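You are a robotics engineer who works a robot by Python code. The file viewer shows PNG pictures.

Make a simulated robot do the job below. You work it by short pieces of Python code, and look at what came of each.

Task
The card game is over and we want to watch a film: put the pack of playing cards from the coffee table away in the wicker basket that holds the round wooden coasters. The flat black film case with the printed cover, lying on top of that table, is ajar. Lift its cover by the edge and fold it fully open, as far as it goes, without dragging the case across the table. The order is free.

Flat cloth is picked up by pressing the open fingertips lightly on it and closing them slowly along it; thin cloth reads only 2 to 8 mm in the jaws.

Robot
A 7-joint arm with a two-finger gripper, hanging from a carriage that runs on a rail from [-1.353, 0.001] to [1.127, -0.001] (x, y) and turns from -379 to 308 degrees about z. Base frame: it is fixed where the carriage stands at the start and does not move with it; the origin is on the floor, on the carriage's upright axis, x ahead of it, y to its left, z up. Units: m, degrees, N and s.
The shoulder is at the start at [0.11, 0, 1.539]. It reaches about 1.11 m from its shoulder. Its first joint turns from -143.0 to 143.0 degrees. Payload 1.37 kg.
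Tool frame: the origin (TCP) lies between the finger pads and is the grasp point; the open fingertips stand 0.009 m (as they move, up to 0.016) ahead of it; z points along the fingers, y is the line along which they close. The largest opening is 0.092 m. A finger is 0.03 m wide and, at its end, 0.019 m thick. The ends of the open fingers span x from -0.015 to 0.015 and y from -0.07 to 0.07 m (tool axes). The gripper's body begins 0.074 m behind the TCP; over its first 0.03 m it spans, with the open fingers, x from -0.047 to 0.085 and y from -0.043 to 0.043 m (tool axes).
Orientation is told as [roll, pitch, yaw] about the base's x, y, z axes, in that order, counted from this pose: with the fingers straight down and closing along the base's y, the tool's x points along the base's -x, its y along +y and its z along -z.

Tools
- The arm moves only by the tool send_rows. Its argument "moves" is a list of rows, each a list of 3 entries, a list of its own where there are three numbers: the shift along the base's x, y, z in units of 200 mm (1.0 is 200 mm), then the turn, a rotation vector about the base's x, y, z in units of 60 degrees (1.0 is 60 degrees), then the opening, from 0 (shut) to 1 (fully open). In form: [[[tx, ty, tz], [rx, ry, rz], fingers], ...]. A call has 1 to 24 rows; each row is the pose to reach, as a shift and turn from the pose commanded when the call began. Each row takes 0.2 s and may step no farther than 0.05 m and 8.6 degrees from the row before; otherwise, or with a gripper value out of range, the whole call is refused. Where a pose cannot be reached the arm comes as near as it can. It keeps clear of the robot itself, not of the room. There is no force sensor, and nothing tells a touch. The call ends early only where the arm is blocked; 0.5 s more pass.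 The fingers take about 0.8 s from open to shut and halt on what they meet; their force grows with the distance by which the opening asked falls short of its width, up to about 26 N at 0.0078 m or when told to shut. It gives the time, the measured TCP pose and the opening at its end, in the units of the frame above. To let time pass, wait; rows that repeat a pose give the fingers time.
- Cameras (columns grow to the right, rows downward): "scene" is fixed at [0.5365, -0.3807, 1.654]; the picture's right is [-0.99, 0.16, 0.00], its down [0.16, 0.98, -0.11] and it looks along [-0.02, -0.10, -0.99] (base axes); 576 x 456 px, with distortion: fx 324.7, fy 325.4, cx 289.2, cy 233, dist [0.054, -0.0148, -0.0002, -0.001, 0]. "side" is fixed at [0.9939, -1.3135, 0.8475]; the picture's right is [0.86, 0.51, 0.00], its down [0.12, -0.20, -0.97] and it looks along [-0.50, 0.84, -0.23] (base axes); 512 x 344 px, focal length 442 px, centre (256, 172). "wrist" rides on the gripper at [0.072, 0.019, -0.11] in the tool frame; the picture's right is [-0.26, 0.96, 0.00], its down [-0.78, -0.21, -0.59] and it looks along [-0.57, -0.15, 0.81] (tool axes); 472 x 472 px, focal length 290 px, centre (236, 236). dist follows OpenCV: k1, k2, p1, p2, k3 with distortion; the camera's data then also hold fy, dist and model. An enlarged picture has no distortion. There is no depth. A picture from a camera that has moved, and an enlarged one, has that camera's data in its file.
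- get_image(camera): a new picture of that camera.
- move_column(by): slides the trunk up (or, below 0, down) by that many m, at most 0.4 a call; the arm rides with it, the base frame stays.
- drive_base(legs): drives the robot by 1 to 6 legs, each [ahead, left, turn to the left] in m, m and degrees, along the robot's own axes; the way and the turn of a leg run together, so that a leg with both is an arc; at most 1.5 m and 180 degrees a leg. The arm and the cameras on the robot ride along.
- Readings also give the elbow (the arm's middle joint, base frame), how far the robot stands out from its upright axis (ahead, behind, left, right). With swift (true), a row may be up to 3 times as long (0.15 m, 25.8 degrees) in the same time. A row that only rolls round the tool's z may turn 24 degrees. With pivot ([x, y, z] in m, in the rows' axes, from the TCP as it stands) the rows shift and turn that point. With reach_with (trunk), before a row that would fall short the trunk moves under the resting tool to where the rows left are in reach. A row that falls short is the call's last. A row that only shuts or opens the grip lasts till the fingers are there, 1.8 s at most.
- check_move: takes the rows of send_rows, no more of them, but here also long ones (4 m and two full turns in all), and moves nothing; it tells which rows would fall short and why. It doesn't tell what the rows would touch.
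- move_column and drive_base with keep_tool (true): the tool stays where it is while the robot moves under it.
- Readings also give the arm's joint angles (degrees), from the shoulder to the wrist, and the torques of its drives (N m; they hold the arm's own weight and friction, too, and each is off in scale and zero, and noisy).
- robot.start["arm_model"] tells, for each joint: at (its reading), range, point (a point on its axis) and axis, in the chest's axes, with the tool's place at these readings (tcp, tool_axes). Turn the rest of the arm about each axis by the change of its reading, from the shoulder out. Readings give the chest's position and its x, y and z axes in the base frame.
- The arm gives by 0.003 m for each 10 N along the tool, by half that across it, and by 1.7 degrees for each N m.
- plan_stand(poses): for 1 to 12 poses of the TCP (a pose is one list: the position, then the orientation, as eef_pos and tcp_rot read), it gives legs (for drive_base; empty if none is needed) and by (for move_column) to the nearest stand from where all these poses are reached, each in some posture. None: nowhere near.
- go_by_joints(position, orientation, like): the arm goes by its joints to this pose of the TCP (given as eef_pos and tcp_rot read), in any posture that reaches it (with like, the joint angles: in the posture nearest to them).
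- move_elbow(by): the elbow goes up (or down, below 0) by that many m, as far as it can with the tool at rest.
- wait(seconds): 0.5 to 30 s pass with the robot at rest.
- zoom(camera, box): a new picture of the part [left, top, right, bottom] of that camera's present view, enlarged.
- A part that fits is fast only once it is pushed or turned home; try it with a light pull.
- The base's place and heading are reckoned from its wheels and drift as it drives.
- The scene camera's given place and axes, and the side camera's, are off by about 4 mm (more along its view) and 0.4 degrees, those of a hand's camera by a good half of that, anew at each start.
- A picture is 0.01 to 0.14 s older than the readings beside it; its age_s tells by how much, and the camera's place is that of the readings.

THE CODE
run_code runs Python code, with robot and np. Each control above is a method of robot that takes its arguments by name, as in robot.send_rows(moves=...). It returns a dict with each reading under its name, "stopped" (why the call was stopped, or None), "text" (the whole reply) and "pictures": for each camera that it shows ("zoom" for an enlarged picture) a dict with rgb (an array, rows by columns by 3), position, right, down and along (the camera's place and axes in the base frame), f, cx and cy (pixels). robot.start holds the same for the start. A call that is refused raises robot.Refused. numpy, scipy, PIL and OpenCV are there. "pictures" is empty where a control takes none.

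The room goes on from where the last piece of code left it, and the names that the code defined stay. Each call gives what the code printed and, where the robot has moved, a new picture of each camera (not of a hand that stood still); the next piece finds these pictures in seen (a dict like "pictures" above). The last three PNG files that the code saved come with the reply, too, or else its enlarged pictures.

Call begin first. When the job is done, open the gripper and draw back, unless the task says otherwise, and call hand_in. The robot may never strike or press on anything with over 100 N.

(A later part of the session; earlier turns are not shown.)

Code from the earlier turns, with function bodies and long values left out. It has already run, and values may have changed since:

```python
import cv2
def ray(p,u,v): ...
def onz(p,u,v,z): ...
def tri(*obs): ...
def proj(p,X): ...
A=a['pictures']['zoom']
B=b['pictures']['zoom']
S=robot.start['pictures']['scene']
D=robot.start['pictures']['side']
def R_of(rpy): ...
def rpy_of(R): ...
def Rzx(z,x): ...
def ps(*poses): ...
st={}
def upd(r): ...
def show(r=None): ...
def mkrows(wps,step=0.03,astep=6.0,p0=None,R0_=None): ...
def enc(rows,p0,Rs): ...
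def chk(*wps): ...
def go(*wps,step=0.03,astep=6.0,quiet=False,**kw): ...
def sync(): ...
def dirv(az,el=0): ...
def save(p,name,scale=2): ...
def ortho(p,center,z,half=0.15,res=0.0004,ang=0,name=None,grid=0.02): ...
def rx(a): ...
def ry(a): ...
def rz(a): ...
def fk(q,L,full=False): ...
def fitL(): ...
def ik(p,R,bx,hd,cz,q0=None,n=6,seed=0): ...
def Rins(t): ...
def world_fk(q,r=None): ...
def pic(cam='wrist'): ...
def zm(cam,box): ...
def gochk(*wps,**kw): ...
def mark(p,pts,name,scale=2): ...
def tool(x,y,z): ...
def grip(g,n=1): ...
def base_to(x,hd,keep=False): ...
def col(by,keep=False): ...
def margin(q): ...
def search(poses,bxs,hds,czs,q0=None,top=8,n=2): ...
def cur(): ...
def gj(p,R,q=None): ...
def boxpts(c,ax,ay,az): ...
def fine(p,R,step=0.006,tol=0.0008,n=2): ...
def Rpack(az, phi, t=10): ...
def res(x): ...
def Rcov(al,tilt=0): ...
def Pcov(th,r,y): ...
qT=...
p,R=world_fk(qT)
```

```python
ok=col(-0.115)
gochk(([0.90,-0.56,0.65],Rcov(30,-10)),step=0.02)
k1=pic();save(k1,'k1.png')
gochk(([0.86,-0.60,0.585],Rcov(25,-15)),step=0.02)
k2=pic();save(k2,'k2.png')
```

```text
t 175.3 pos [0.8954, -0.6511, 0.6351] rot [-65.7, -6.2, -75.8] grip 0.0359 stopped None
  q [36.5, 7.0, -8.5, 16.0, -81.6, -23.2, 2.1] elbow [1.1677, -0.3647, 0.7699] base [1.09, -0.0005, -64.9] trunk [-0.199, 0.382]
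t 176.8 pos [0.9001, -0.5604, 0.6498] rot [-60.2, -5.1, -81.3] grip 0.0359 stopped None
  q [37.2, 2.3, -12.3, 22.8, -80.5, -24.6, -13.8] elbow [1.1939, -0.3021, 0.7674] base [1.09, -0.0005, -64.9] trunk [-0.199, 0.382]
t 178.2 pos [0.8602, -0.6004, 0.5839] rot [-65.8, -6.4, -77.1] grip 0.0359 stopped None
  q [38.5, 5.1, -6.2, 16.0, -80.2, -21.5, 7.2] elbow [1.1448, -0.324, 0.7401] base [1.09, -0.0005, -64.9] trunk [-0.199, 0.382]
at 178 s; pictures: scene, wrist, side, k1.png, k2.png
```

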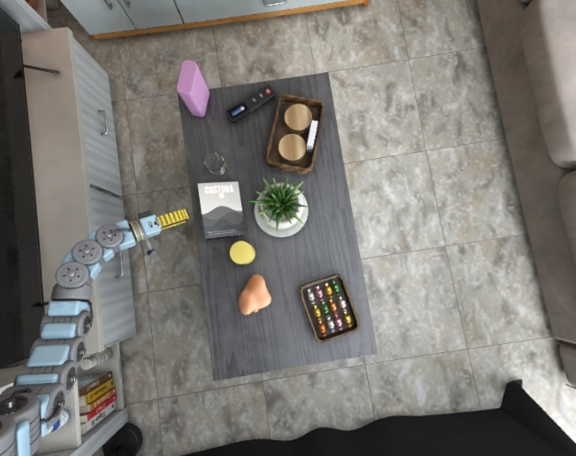

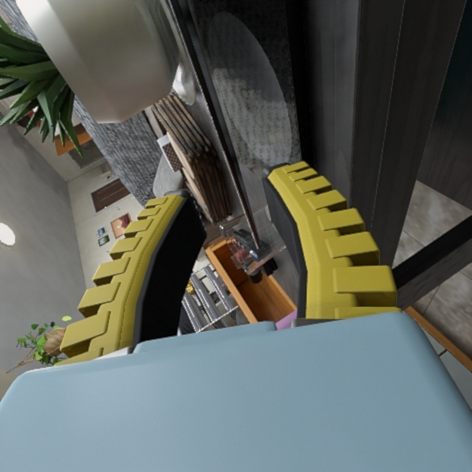

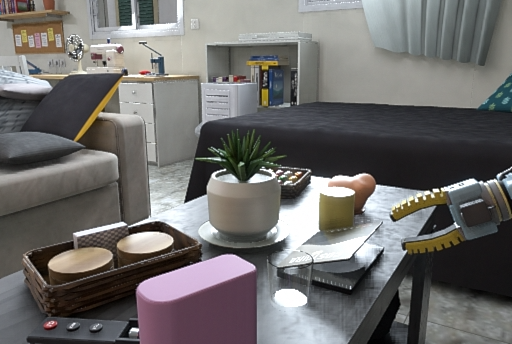

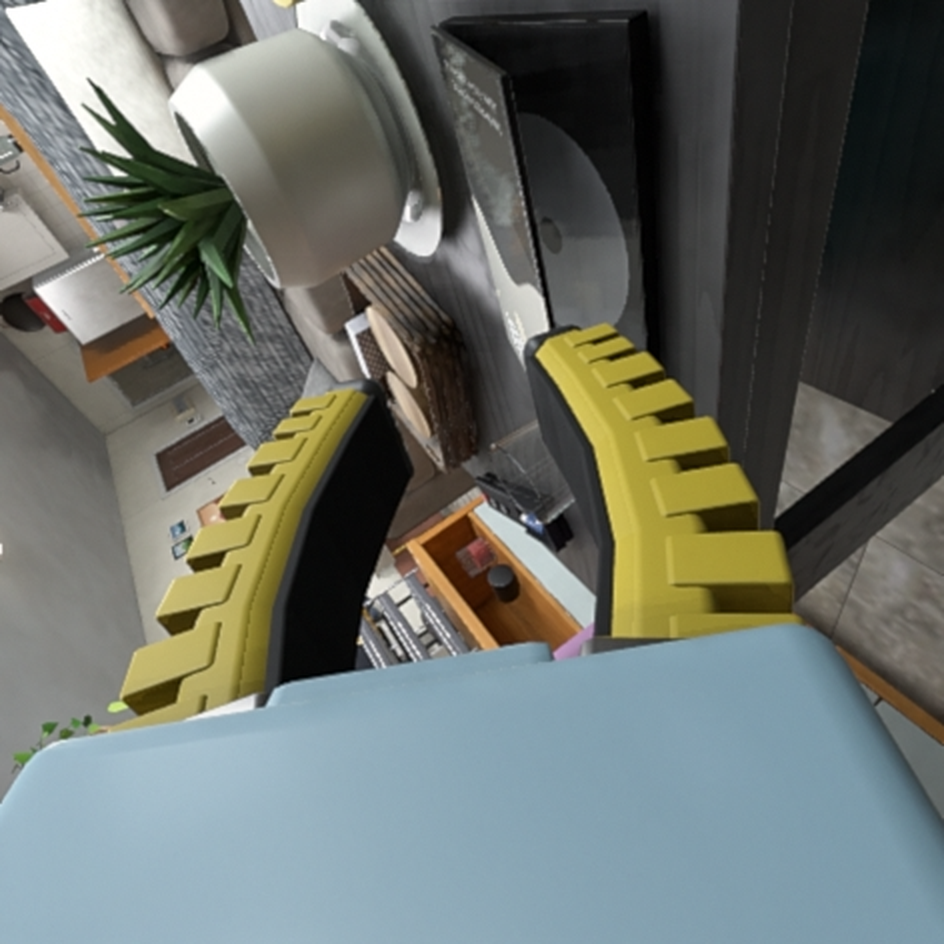

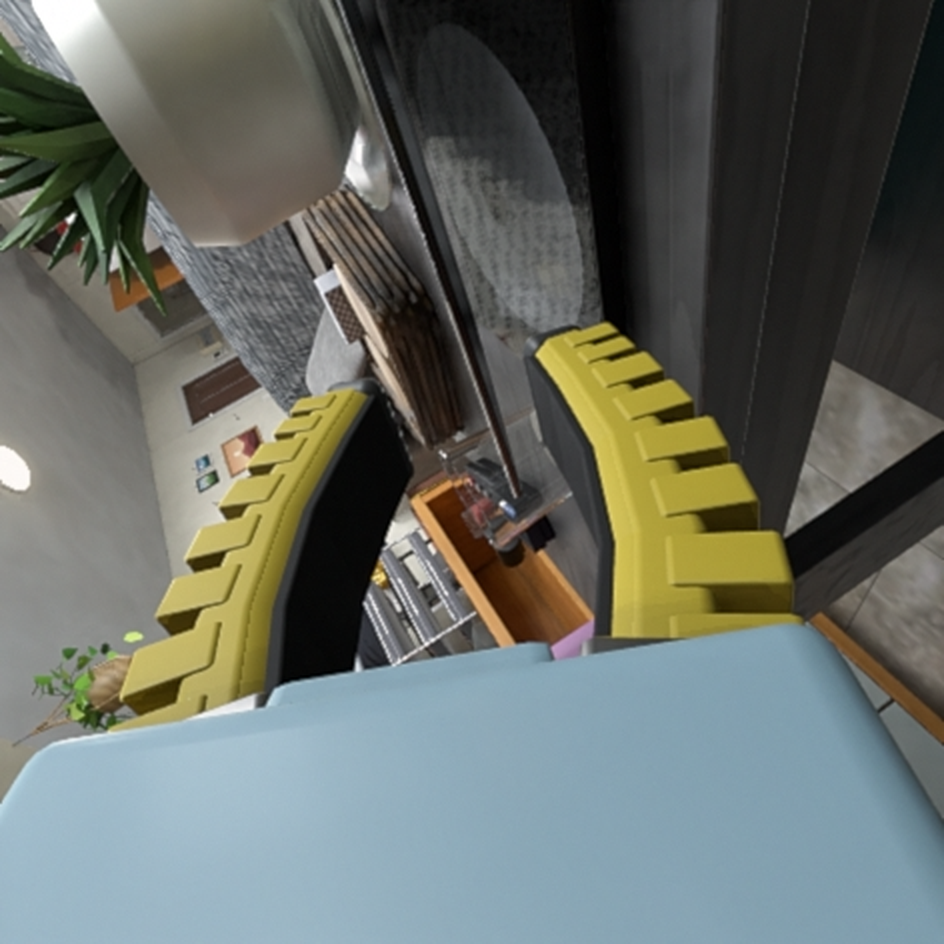

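```python
tip=tool(0,0,0.012)
u=proj(S,tip);f1=zm('scene',[u[0]-40,u[1]-35,u[0]+56,u[1]+41])
u=proj(D,tip);f2=zm('side',[u[0]-55,u[1]-35,u[0]+35,u[1]+30])
pts=[tool(x,y,0.012) for x in(-.015,.015) for y in(-.018,.018)]
mark(f1,pts,'f1.png');mark(f2,pts,'f2.png')
print(onz(k1,253,35.5,0.56),onz(k2,258,247,0.56))
print(tri((k1,253,35.3),(A,192.5,334)),tri((k2,257.5,247),(A,165.5,126.5)))
print('base corner',onz(k1,324,5,0.501),onz(k1,315,6,0.513),'hinge',onz(k1,217,15,0.515))
```

```text
[ 0.8027 -0.5168  0.56  ] [ 0.7979 -0.7064  0.56  ]
(array([ 0.8002, -0.5203,  0.5586]), [0.003, 0.003]) (array([ 0.7968, -0.7118,  0.5605]), [0.0028, 0.0028])
base corner [ 0.8054 -0.5185  0.501 ] [ 0.8096 -0.5156  0.513 ] hinge [ 0.6751 -0.5192  0.515 ]
at 178 s; pictures: f1.png, f2.png
```

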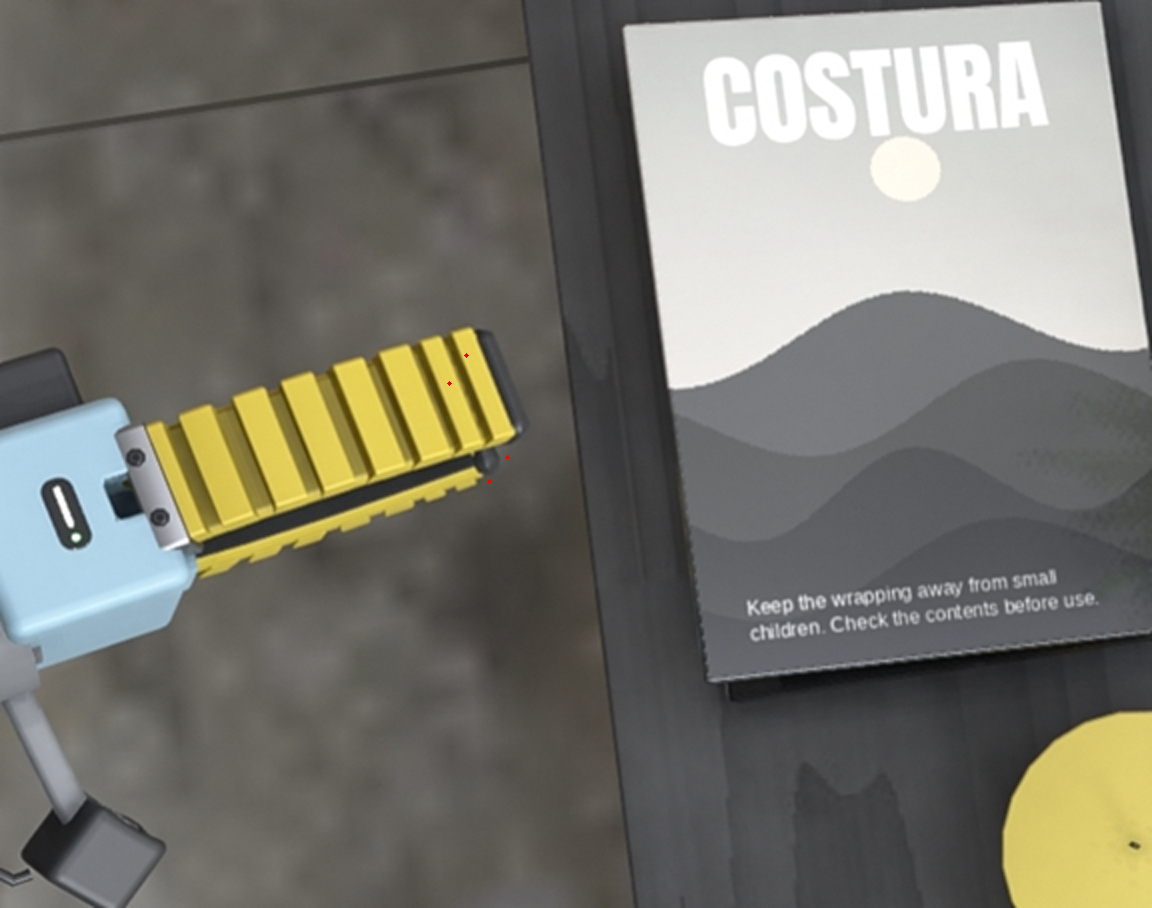

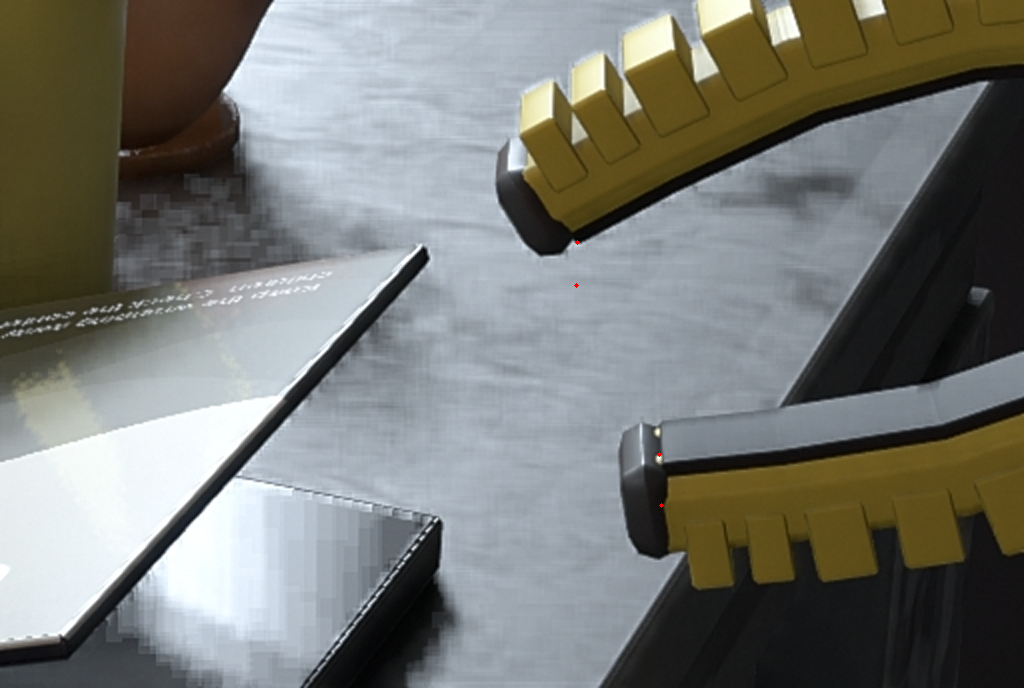

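```python
H=np.array([0.674,-0.62,0.513]);YG=-0.65
grip(0.24)
print(chk((Pcov(19.5,0.16,YG),Rcov(24,-15)),(Pcov(19.5,0.123,YG),Rcov(24,-15)),*[(Pcov(th,0.123,YG),Rcov(al,-15)) for th,al in ((35,36),(50,48),(70,64),(88,76))]))
fine(Pcov(19.5,0.157,YG),Rcov(24,-15),step=0.012)
f2=zm('side',[290,200,440,300])
```

```text
t 178.9 pos [0.8602, -0.6, 0.5843] rot [-65.7, -6.3, -76.4] grip 0.0232 stopped None
  q [38.6, 4.9, -6.2, 16.2, -80.1, -21.2, 6.6] elbow [1.1411, -0.3213, 0.7378] base [1.09, -0.0005, -64.9] trunk [-0.199, 0.382]
every row is in reach
t 181.8 pos [0.822, -0.6502, 0.5654] rot [-66.5, -6.2, -76.7] grip 0.0232 stopped None
  q [37.4, 9.9, -2.6, 9.3, -80.1, -20.2, 20.6] elbow [1.1028, -0.3878, 0.7589] base [1.09, -0.0005, -64.9] trunk [-0.199, 0.382]
at 182 s; pictures: scene, wrist, side, 248_zoom.png
```

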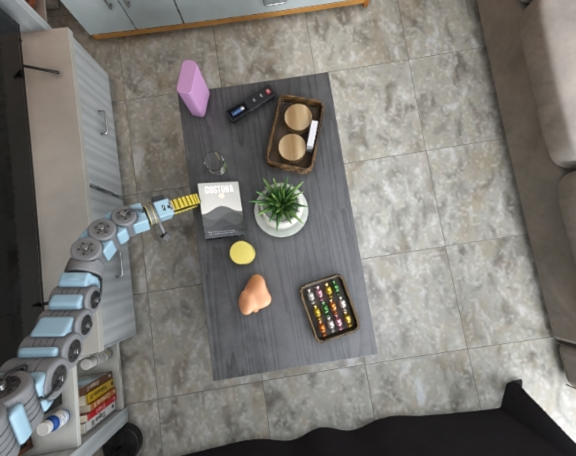

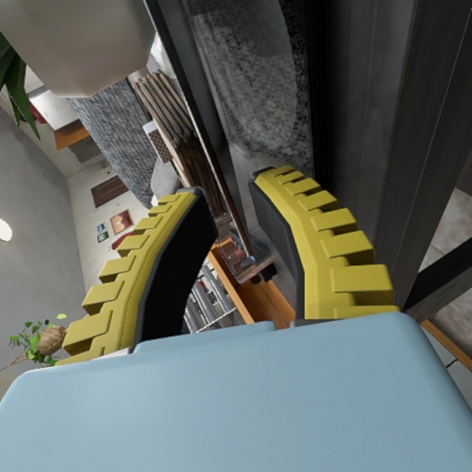

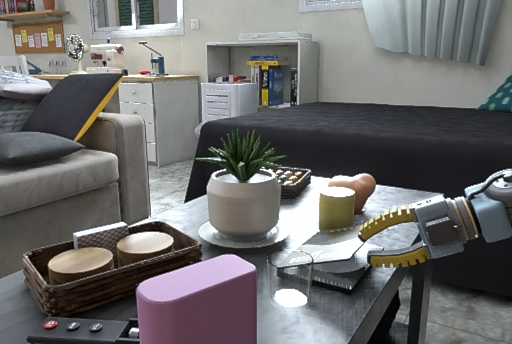

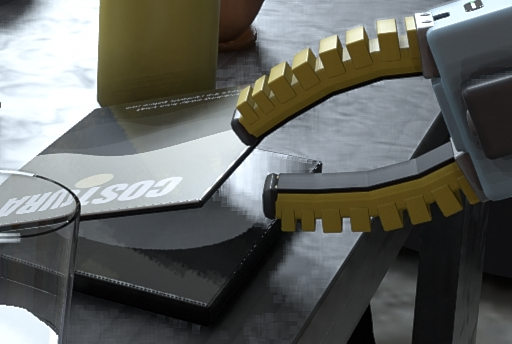

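```python
fine(Pcov(20,0.122,YG),Rcov(24,-15),step=0.005)
f1=zm('side',[290,200,440,300])
grip(0.09,3)
f2=zm('side',[290,200,440,300])
```

```text
t 184.7 pos [0.7875, -0.6493, 0.5552] rot [-66.6, -6.2, -76.6] grip 0.0232 stopped None
  q [37.1, 11.2, -0.3, 7.1, -80.0, -18.7, 25.7] elbow [1.0768, -0.3998, 0.7657] base [1.09, -0.0005, -64.9] trunk [-0.199, 0.382]
t 185.8 pos [0.7874, -0.6497, 0.5553] rot [-66.6, -6.2, -76.6] grip 0.0094 stopped None
  q [37.1, 11.2, -0.3, 7.1, -80.0, -18.7, 25.7] elbow [1.0768, -0.3998, 0.7657] base [1.09, -0.0005, -64.9] trunk [-0.199, 0.382]
at 186 s; pictures: scene, wrist, side, 254_zoom.png, 256_zoom.png
```

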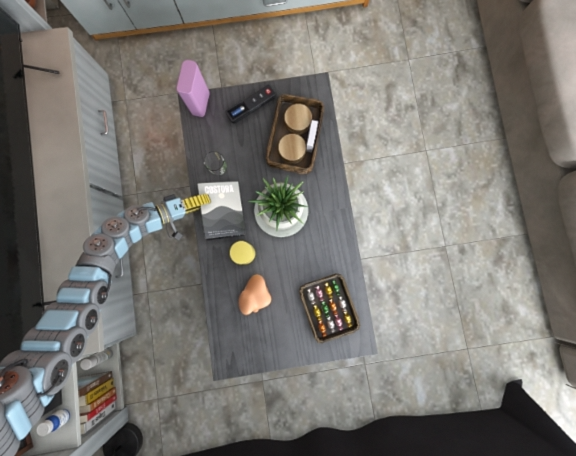

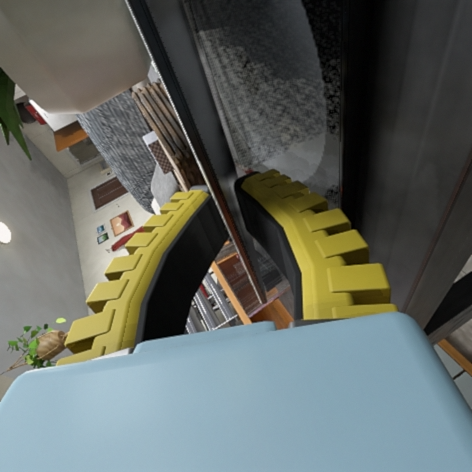

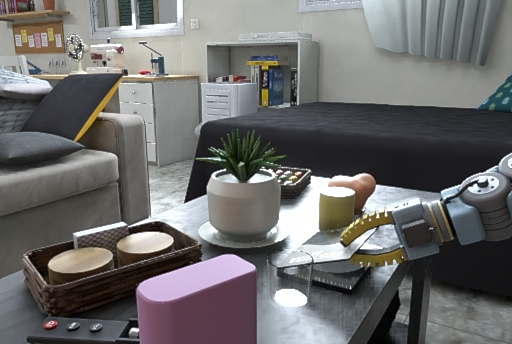

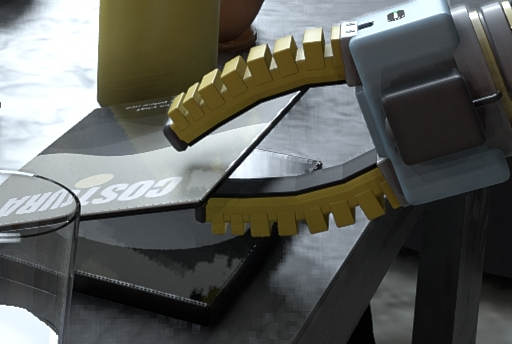

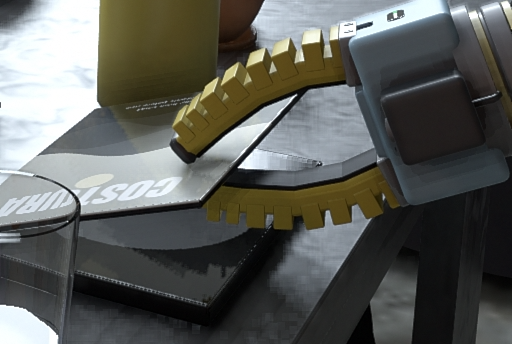

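```python
def alpha(th): return np.interp(th,[20,35,50,70,90],[24,36,48,64,78])
def arc(t0,t1,r=0.122,d=2.0):
    n=max(1,int(round(abs(t1-t0)/d)))
    ths=np.linspace(t0,t1,n+1)[1:]
    return go(*[(Pcov(t,r,YG),Rcov(alpha(t),-15)) for t in ths])
sync()
arc(20,30,d=1.25)
f1=zm('side',[270,190,410,310])
arc(30,42,d=1.5)
f2=zm('side',[270,190,410,310])
```

```text
t 187.8 pos [0.7794, -0.6495, 0.5737] rot [-59.2, -7.8, -77.0] grip 0.0094 stopped None
  q [46.3, 9.3, -3.9, 12.1, -69.1, -18.2, 4.1] elbow [1.0676, -0.3832, 0.7685] base [1.09, -0.0005, -64.9] trunk [-0.199, 0.382]
t 189.8 pos [0.7655, -0.6505, 0.5946] rot [-49.5, -9.8, -78.5] grip 0.0094 stopped None
  q [59.2, 8.9, -9.8, 14.7, -59.9, -18.5, -16.0] elbow [1.0581, -0.3897, 0.7889] base [1.09, -0.0005, -64.9] trunk [-0.199, 0.382]
at 190 s; pictures: scene, wrist, side, 259_zoom.png, 261_zoom.png
```

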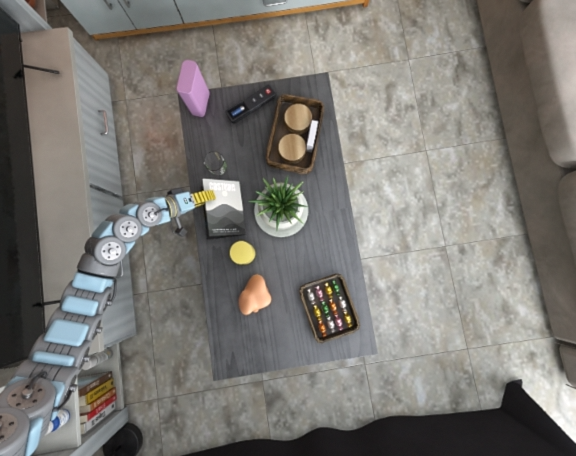

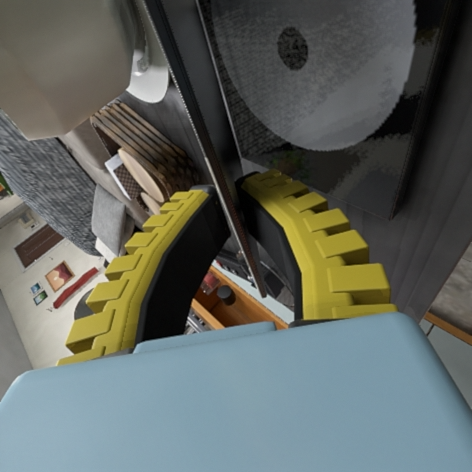

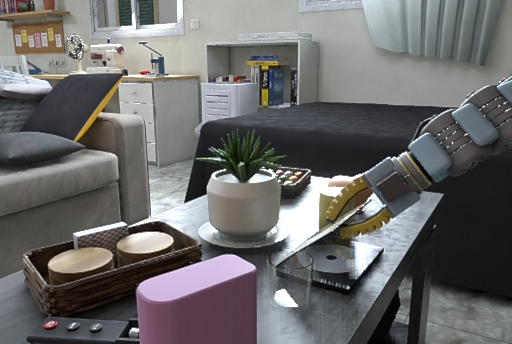

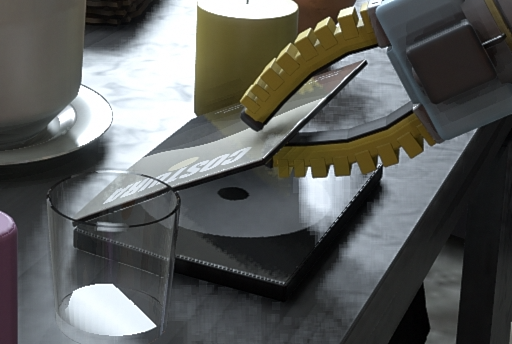

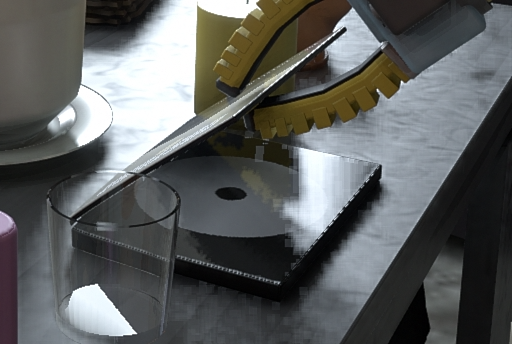

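```python
def ony(p,u,v,y):
    o,d=ray(p,u,v); return o+d*(y-o[1])/d[1]
for uv in ((379,90),(366.5,61),(346,28)): print(ony(B,*uv,-0.5225))
print('hinge',ony(B,195,117,-0.5204),ony(B,77,219,-0.711),ony(B,73,220,-0.711))
for uv in ((289,285),(285,286),(281,285),(383,164),(382,165),(381,166)): print(onz(B,*uv,0.518))
A1=zm('scene',[170,150,290,270])
s1=zm('side',[265,230,355,300])
wz=zm('wrist',[150,120,350,320])
```

```text
[ 0.799  -0.5225  0.5647]
[ 0.7896 -0.5225  0.583 ]
[ 0.7749 -0.5225  0.6031]
hinge [ 0.671  -0.5204  0.5201] [ 0.6776 -0.711   0.5217] [ 0.675  -0.711   0.5205]
[ 0.8072 -0.7166  0.518 ]
[ 0.8057 -0.7187  0.518 ]
[ 0.8036 -0.7187  0.518 ]
[ 0.807 -0.531  0.518]
[ 0.8069 -0.5329  0.518 ]
[ 0.8067 -0.5349  0.518 ]
at 190 s; pictures: 263_zoom.png, 264_zoom.png, 265_zoom.png
```

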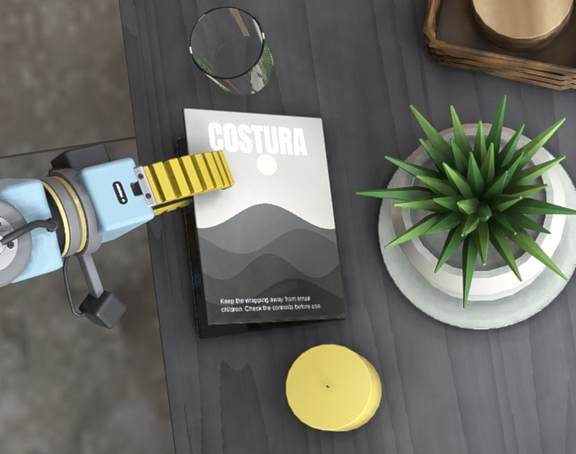

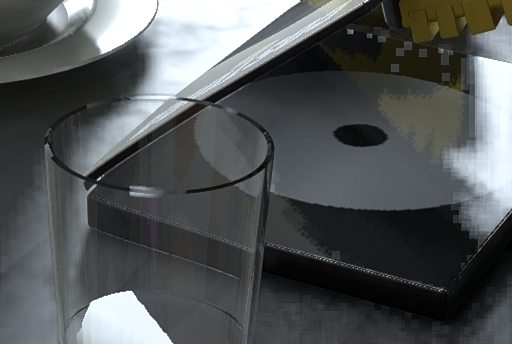

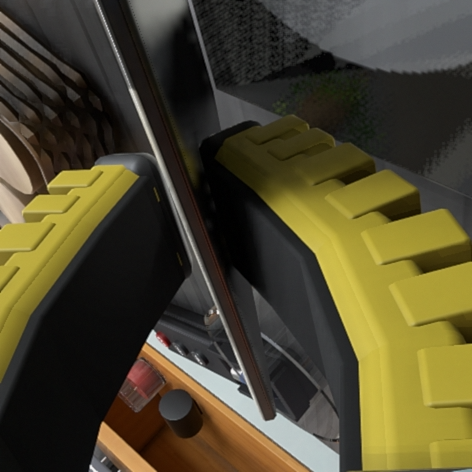

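```python
Hy=np.array([0.6735,-0.519,0.5125])
def cpose(th,al,psi,r=0.122,s=-0.131,n=0.0,tilt=-15):
    t=np.radians(th);Z=rz(np.radians(psi))
    return Hy+Z@np.array([r*np.cos(t)-n*np.sin(t),s,r*np.sin(t)+n*np.cos(t)]),Z@Rcov(al,tilt)
p,R=cpose(39.5,39.5,-1.4);print(p,st['p'])
fine(p,R,step=0.002)
w1_=zm('wrist',[150,120,350,320])
grip(0.0,2)
print(st['r']['joint torques'])
w2_=zm('wrist',[150,120,350,320])
f2=zm('side',[270,190,410,310])
```

```text
[ 0.7644 -0.6523  0.5901] [ 0.7655 -0.6505  0.5946]
t 191.8 pos [0.7646, -0.6514, 0.5893] rot [-51.5, -9.2, -79.5] grip 0.0094 stopped None
  q [56.6, 9.5, -8.6, 13.7, -62.6, -18.7, -9.9] elbow [1.0551, -0.3935, 0.7889] base [1.09, -0.0005, -64.9] trunk [-0.199, 0.382]
t 192.9 pos [0.7647, -0.6525, 0.5894] rot [-51.5, -9.3, -79.6] grip 0.0 stopped None
  q [56.6, 9.5, -8.6, 13.7, -62.6, -18.8, -9.9] elbow [1.0551, -0.3935, 0.7889] base [1.09, -0.0005, -64.9] trunk [-0.199, 0.382]
[0.3, 18.09, -0.82, 4.88, -1.43, 0.15, 0.16]
at 193 s; pictures: scene, wrist, side, 270_zoom.png, 272_zoom.png, 273_zoom.png
```

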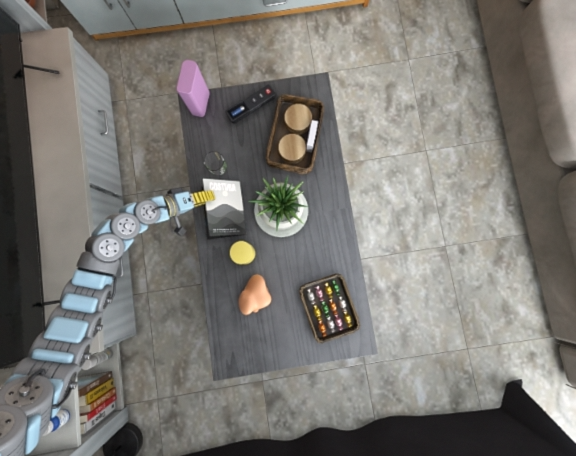

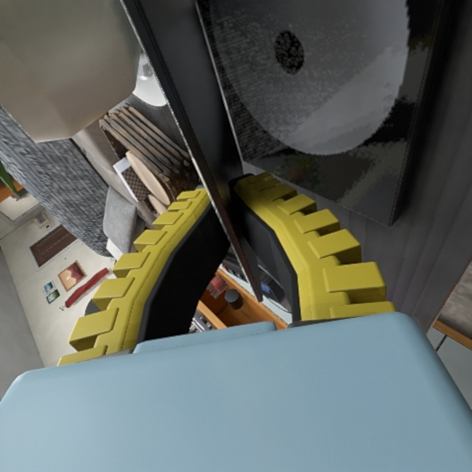

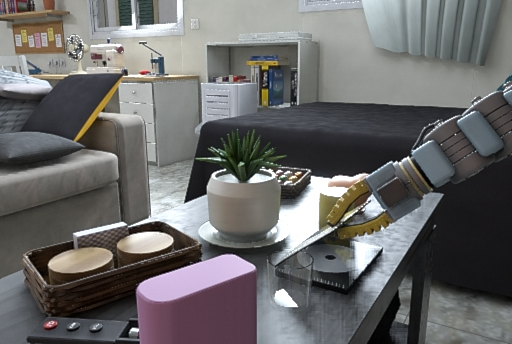

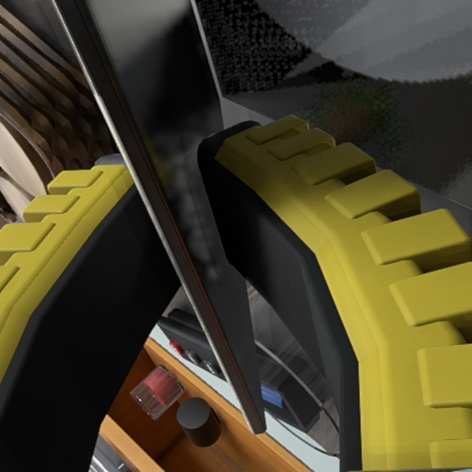

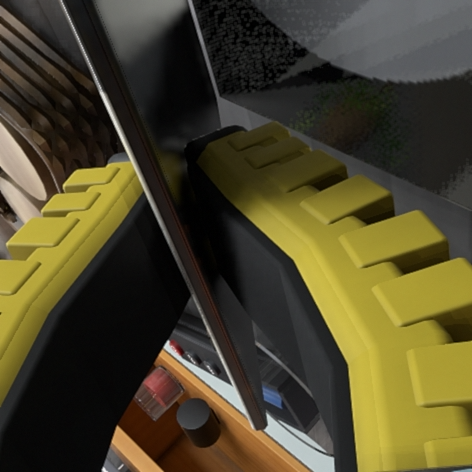

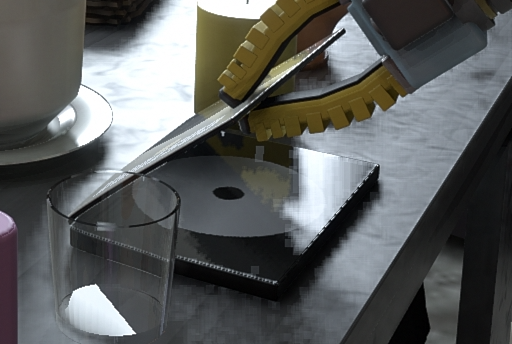

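```python
dcmd=st['cp']-st['p']
def carc(t0,t1,ps0,ps1,d=1.5):
    n=max(1,int(round(abs(t1-t0)/d)))
    w=[]
    for k in range(1,n+1):
        p,R=cpose(t0+(t1-t0)*k/n,t0+(t1-t0)*k/n,ps0+(ps1-ps0)*k/n);w.append((p+dcmd,R))
    return go(*w)
print(dcmd)
print(chk(*[cpose(t,t,-0.2) for t in (50,60,70,80)]))
carc(39.5,55,-1.4,-0.2,d=1.2)
print(st['r']['joint torques'])
f2=zm('side',[270,190,410,310]);A1=zm('scene',[170,150,290,270])
```

```text
[ 0.0004 -0.      0.0008]
every row is in reach
t 195.9 pos [0.744, -0.6515, 0.614] rot [-36.3, -12.5, -81.3] grip 0.0 stopped None
  q [70.0, 9.8, -13.8, 16.0, -45.5, -21.3, -33.3] elbow [1.0182, -0.4006, 0.8238] base [1.09, -0.0005, -64.9] trunk [-0.199, 0.382]
[0.45, 17.52, -2.79, 3.93, -0.69, 0.27, 0.16]
at 196 s; pictures: scene, wrist, side, 277_zoom.png, 278_zoom.png
```

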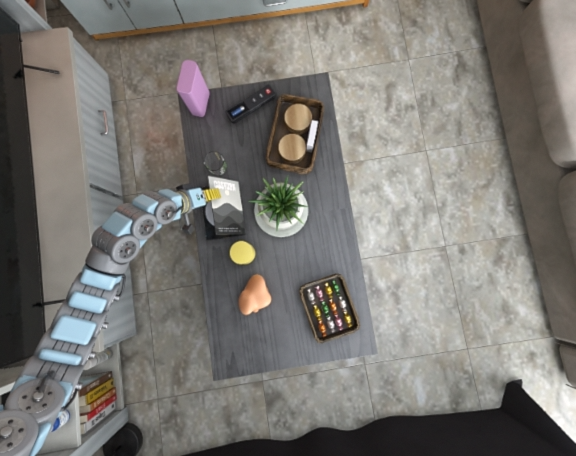

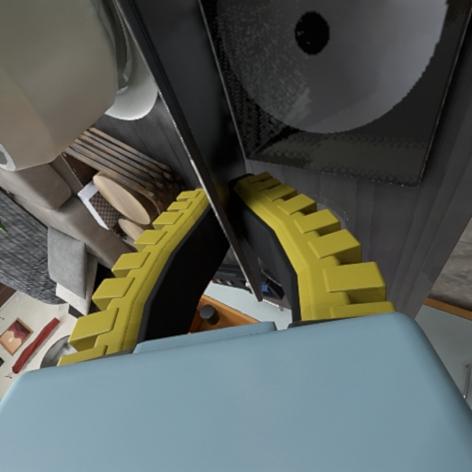

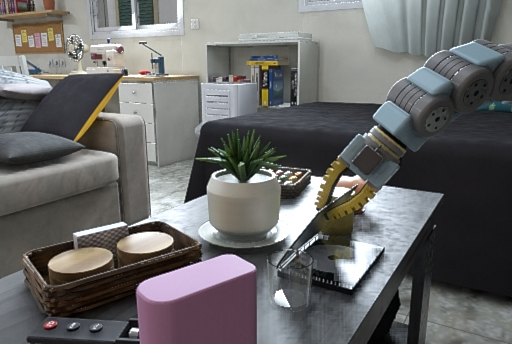

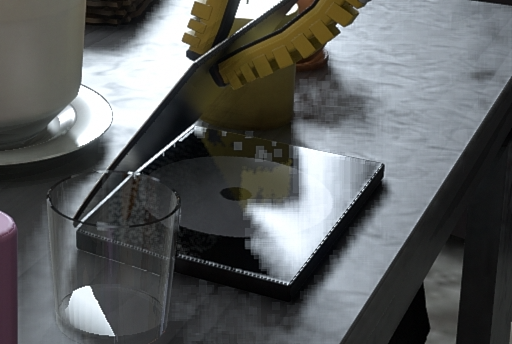

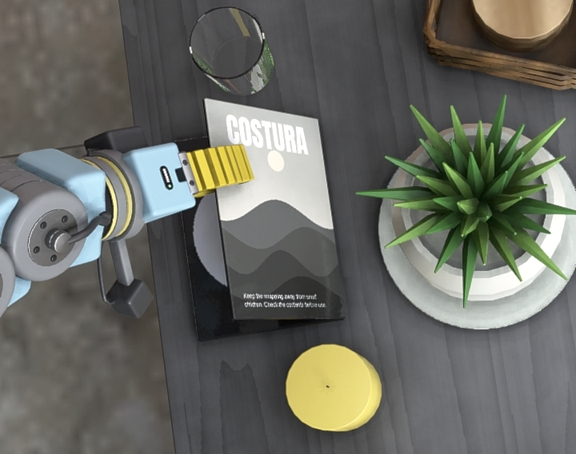

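```python
carc(55,68,-0.2,-0.2);print(st['r']['joint torques'])
carc(68,80,-0.2,-0.2);print(st['r']['joint torques'])
f2=zm('side',[230,130,410,310]);A1=zm('scene',[170,150,290,270])
```

```text
t 198.2 pos [0.7199, -0.65, 0.6266] rot [-23.1, -14.0, -84.2] grip 0.0 stopped None
  q [80.0, 12.3, -15.9, 14.4, -32.8, -24.2, -40.5] elbow [0.9585, -0.4061, 0.8588] base [1.09, -0.0005, -64.9] trunk [-0.199, 0.382]
[0.89, 19.27, -4.78, 5.22, -0.07, 0.74, 0.19]
t 200.3 pos [0.6954, -0.6499, 0.6324] rot [-10.5, -15.0, -87.6] grip 0.0 stopped None
  q [89.1, 16.4, -16.4, 9.7, -18.9, -24.8, -40.1] elbow [0.8789, -0.4039, 0.9055] base [1.09, -0.0005, -64.9] trunk [-0.199, 0.382]
[0.11, 18.77, -4.19, 3.78, 0.26, 0.21, 0.12]
at 200 s; pictures: scene, wrist, side, 282_zoom.png, 283_zoom.png
```

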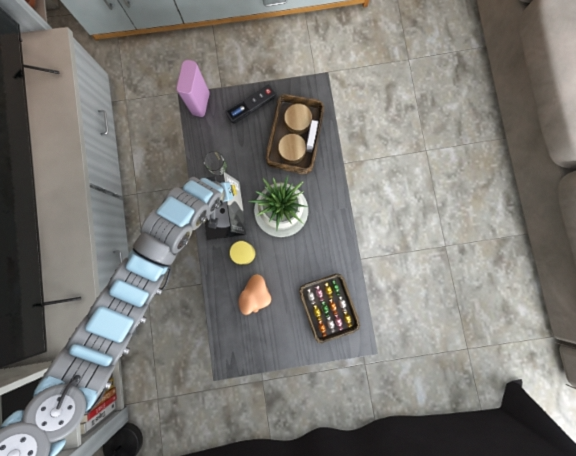

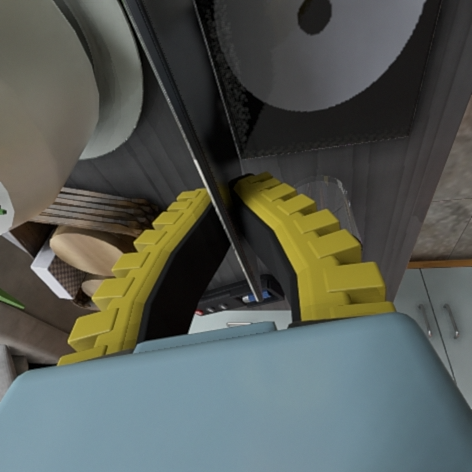

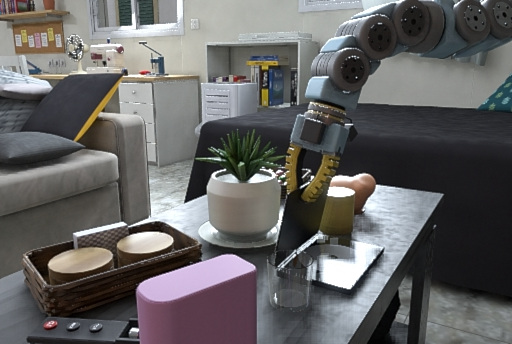

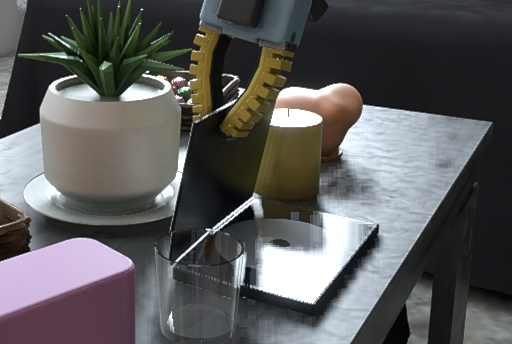

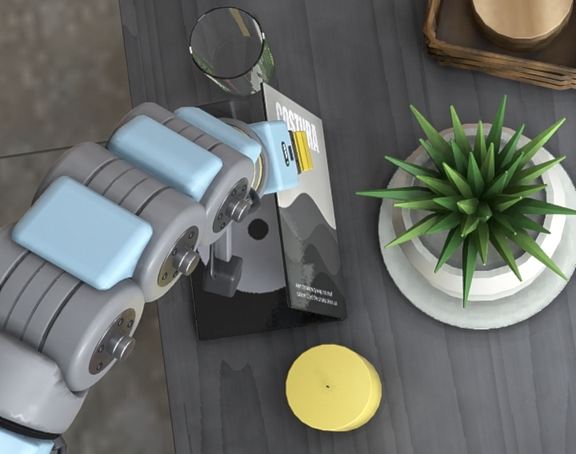

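```python
print(chk(*[cpose(t,t,-0.2) for t in (85,90)],cpose(90,84,-0.2,r=0.165)))
carc(80,90,-0.2,-0.2);print(st['r']['joint torques'])
f2=zm('side',[200,100,410,310]);A1=zm('scene',[170,150,290,270])
```

```text
every row is in reach
t 202.2 pos [0.6738, -0.6496, 0.6358] rot [-0.2, -15.5, -89.9] grip 0.0 stopped None
  q [84.3, 23.5, -9.3, 0.8, 4.5, -21.1, -43.6] elbow [0.8025, -0.4163, 0.9737] base [1.09, -0.0005, -64.9] trunk [-0.204, 0.377]
[0.02, 24.14, -1.28, 5.4, 0.56, 0.21, 0.17]
at 202 s; pictures: scene, wrist, side, 287_zoom.png, 288_zoom.png
```

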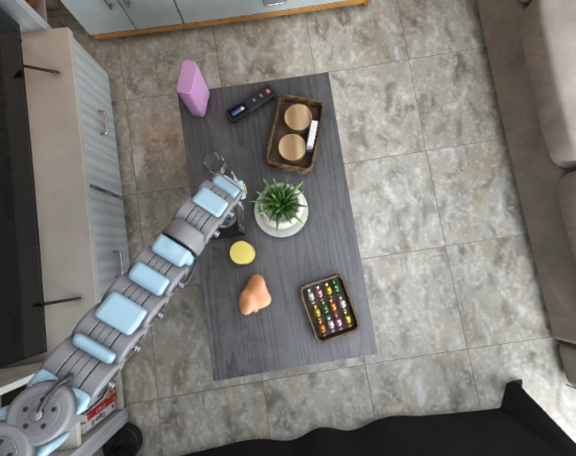

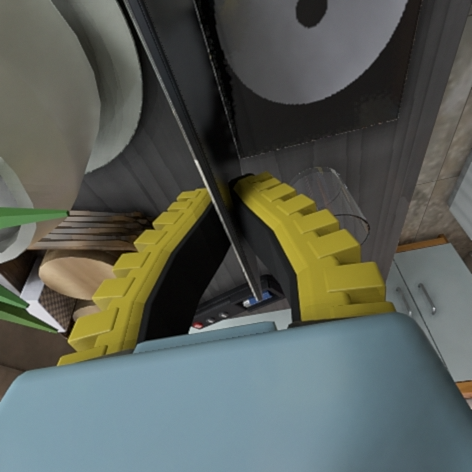

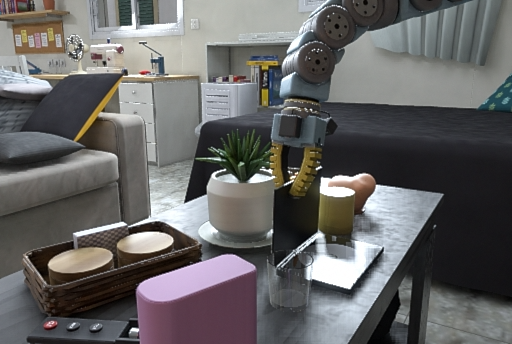

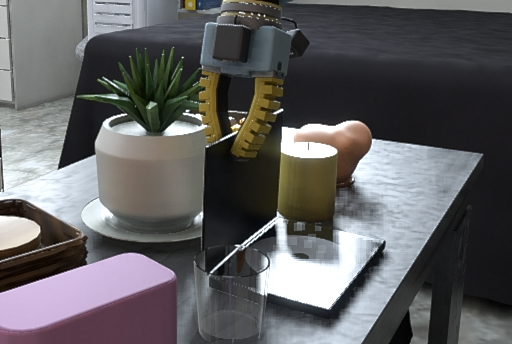

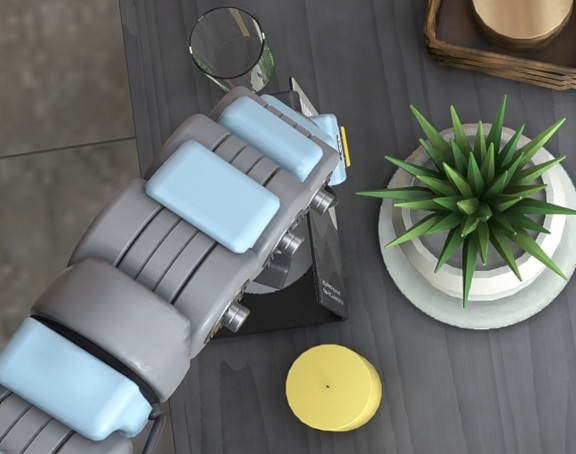

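```python
go((st['cp']-[0,0,0.001],None))
grip(0.16,3)
gochk(cpose(89.5,88,-0.2,r=0.165),step=0.008)
f2=zm('side',[200,100,410,310])
Rp=Rcov(45,-5)
print(chk(([0.72,-0.63,0.675],Rcov(60,-10)),([0.715,-0.613,0.63],Rp),([0.66,-0.613,0.625],Rp),([0.635,-0.613,0.615],Rcov(50,-5))))
```

```text
t 202.5 pos [0.6741, -0.6498, 0.6353] rot [-0.3, -15.4, -89.7] grip 0.0 stopped None
  q [83.6, 23.5, -8.9, 0.8, 4.8, -21.0, -43.8] elbow [0.8016, -0.4179, 0.9706] base [1.09, -0.0005, -64.9] trunk [-0.204, 0.377]
t 203.7 pos [0.6739, -0.6501, 0.6349] rot [-0.1, -15.2, -89.7] grip 0.0164 stopped None
  q [82.4, 23.7, -8.2, 0.6, 5.4, -20.9, -44.2] elbow [0.8046, -0.4193, 0.969] base [1.09, -0.0005, -64.9] trunk [-0.204, 0.377]
t 205.5 pos [0.675, -0.6487, 0.6772] rot [-2.5, -14.8, -89.4] grip 0.0164 stopped None
  q [98.7, 24.6, -19.4, 0.1, -3.4, -21.4, -35.9] elbow [0.7965, -0.4019, 1.0025] base [1.09, -0.0005, -64.9] trunk [-0.204, 0.377]
every row is in reach
at 206 s; pictures: scene, wrist, side, 294_zoom.png
```

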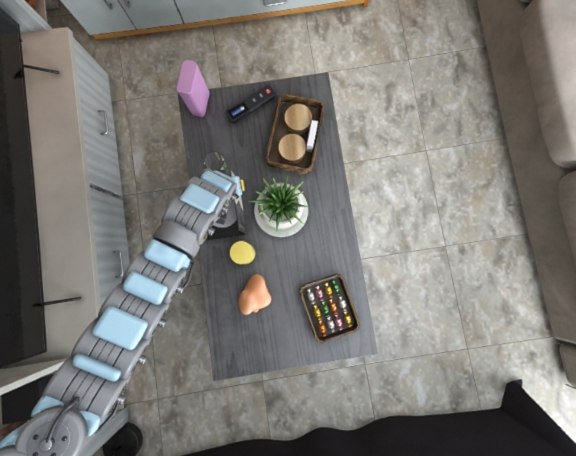

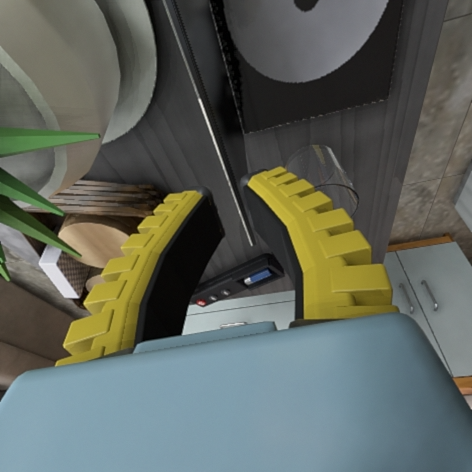

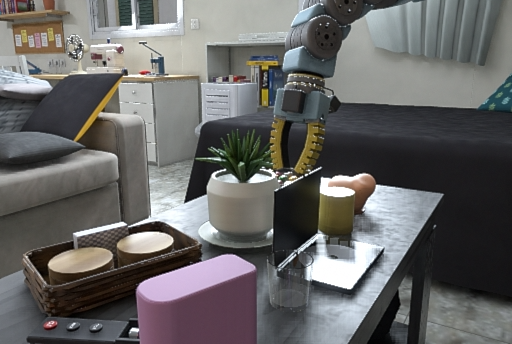

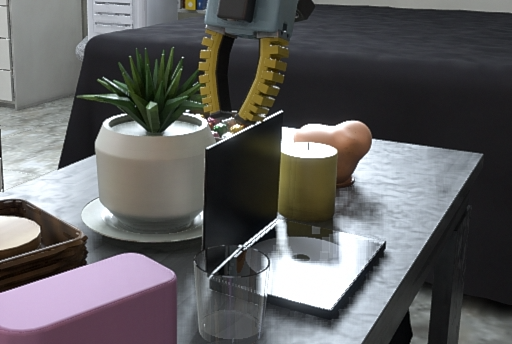

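```python
def ppose(th): return cpose(th,th-60,-0.2,r=0.112-0.0002*(th-90),s=-0.095,n=-0.027,tilt=-3)
print(chk(([0.73,-0.64,0.685],Rcov(70,-12)),([0.735,-0.62,0.65],Rcov(40,-5)),ppose(82),ppose(90),ppose(100),ppose(110),ppose(120)))
gochk(([0.70,-0.645,0.685],Rcov(80,-14)),([0.73,-0.64,0.685],Rcov(70,-12),0.02),([0.735,-0.62,0.65],Rcov(40,-5)),ppose(82),step=0.012,astep=4)
SB=[240,130,420,310]
g0=zm('side',SB);A1=zm('scene',[170,150,290,270])
```

```text
every row is in reach
t 209.8 pos [0.7165, -0.6135, 0.6205] rot [-68.3, -1.3, -87.1] grip 0.004 stopped None
  q [80.6, 20.3, -20.9, -7.2, -102.7, -25.0, 47.1] elbow [0.9796, -0.4544, 0.8888] base [1.09, -0.0005, -64.9] trunk [-0.204, 0.377]
at 210 s; pictures: scene, wrist, side, 300_zoom.png, 301_zoom.png
```

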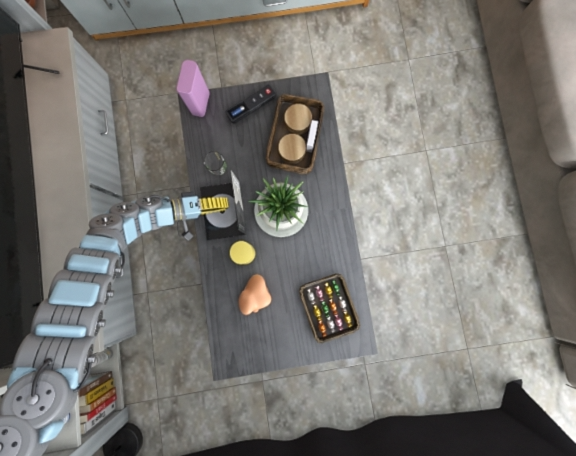

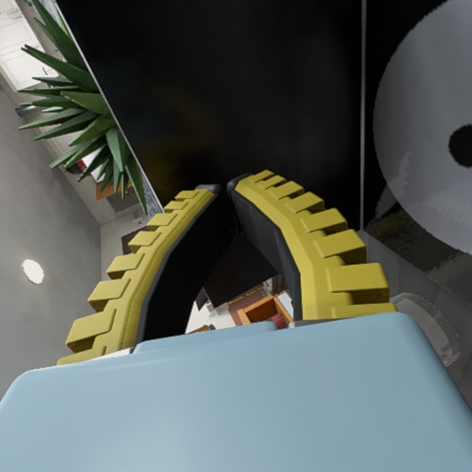

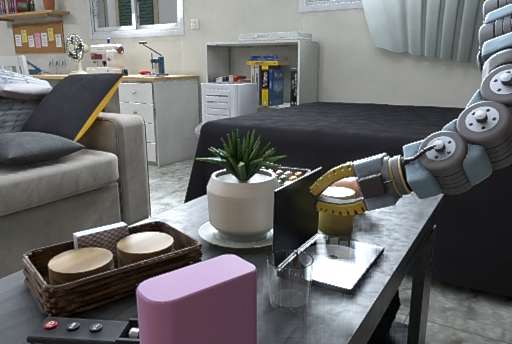

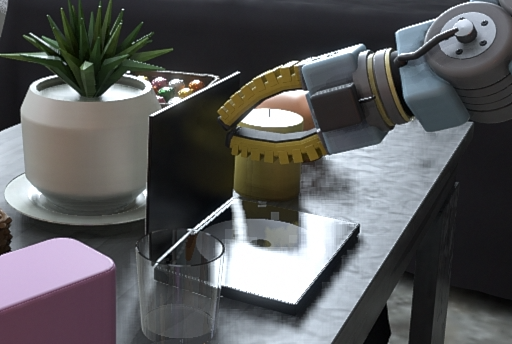

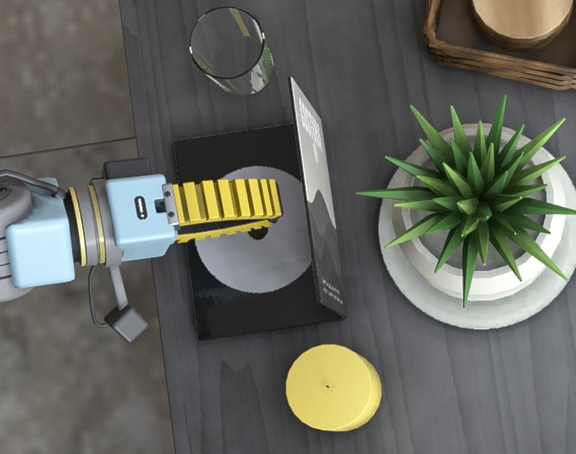

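```python
def gray(p): return cv2.GaussianBlur(cv2.cvtColor(p['rgb'],cv2.COLOR_RGB2GRAY).astype(np.float32),(0,0),1.0)
def track(p0,p1,u,v,h=12,s=14):
    a=gray(p0)[v-h:v+h+1,u-h:u+h+1];b=gray(p1)[v-h-s:v+h+s+1,u-h-s:u+h+s+1]
    m=cv2.matchTemplate(b,a,cv2.TM_CCOEFF_NORMED);j,i=np.unravel_index(m.argmax(),m.shape)
    def sub(l,c,r): d=l-2*c+r; return 0 if d==0 else 0.5*(l-r)/d
    di=sub(*m[j,i-1:i+2]) if 0<i<m.shape[1]-1 else 0;dj=sub(*m[j-1:j+2,i]) if 0<j<m.shape[0]-1 else 0
    return np.round([i+di-s,j+dj-s],1)
def look():
    g=zm('side',SB);a=zm('scene',[170,150,290,270])
    t=[track(g0,g,297,307),track(g0,g,358,226),track(A1,a,200,338),track(A1,a,176,142)]
    return g,a,np.array(t)
def push(t0,t1):
    n=max(1,int(np.ceil(abs(t1-t0)/1.0)))
    return go(*[ppose(t0+(t1-t0)*k/n) for k in range(1,n+1)],quiet=True)
th=82
for t in (92,96,100,103,106):
    push(th,t);th=t
    g,a,tr=look();print(t,st['p'],tr.tolist())
    if np.abs(tr).max()>2.5: break
save(g,'g.png',2);save(a,'a.png',2)
```

```text
92 [ 0.6972 -0.6136  0.6254] [[-0.0, -0.0], [0.0, 0.0], [-0.5, 1.0], [-0.1, -7.1]]
at 212 s; pictures: scene, wrist, side, g.png, a.png
```

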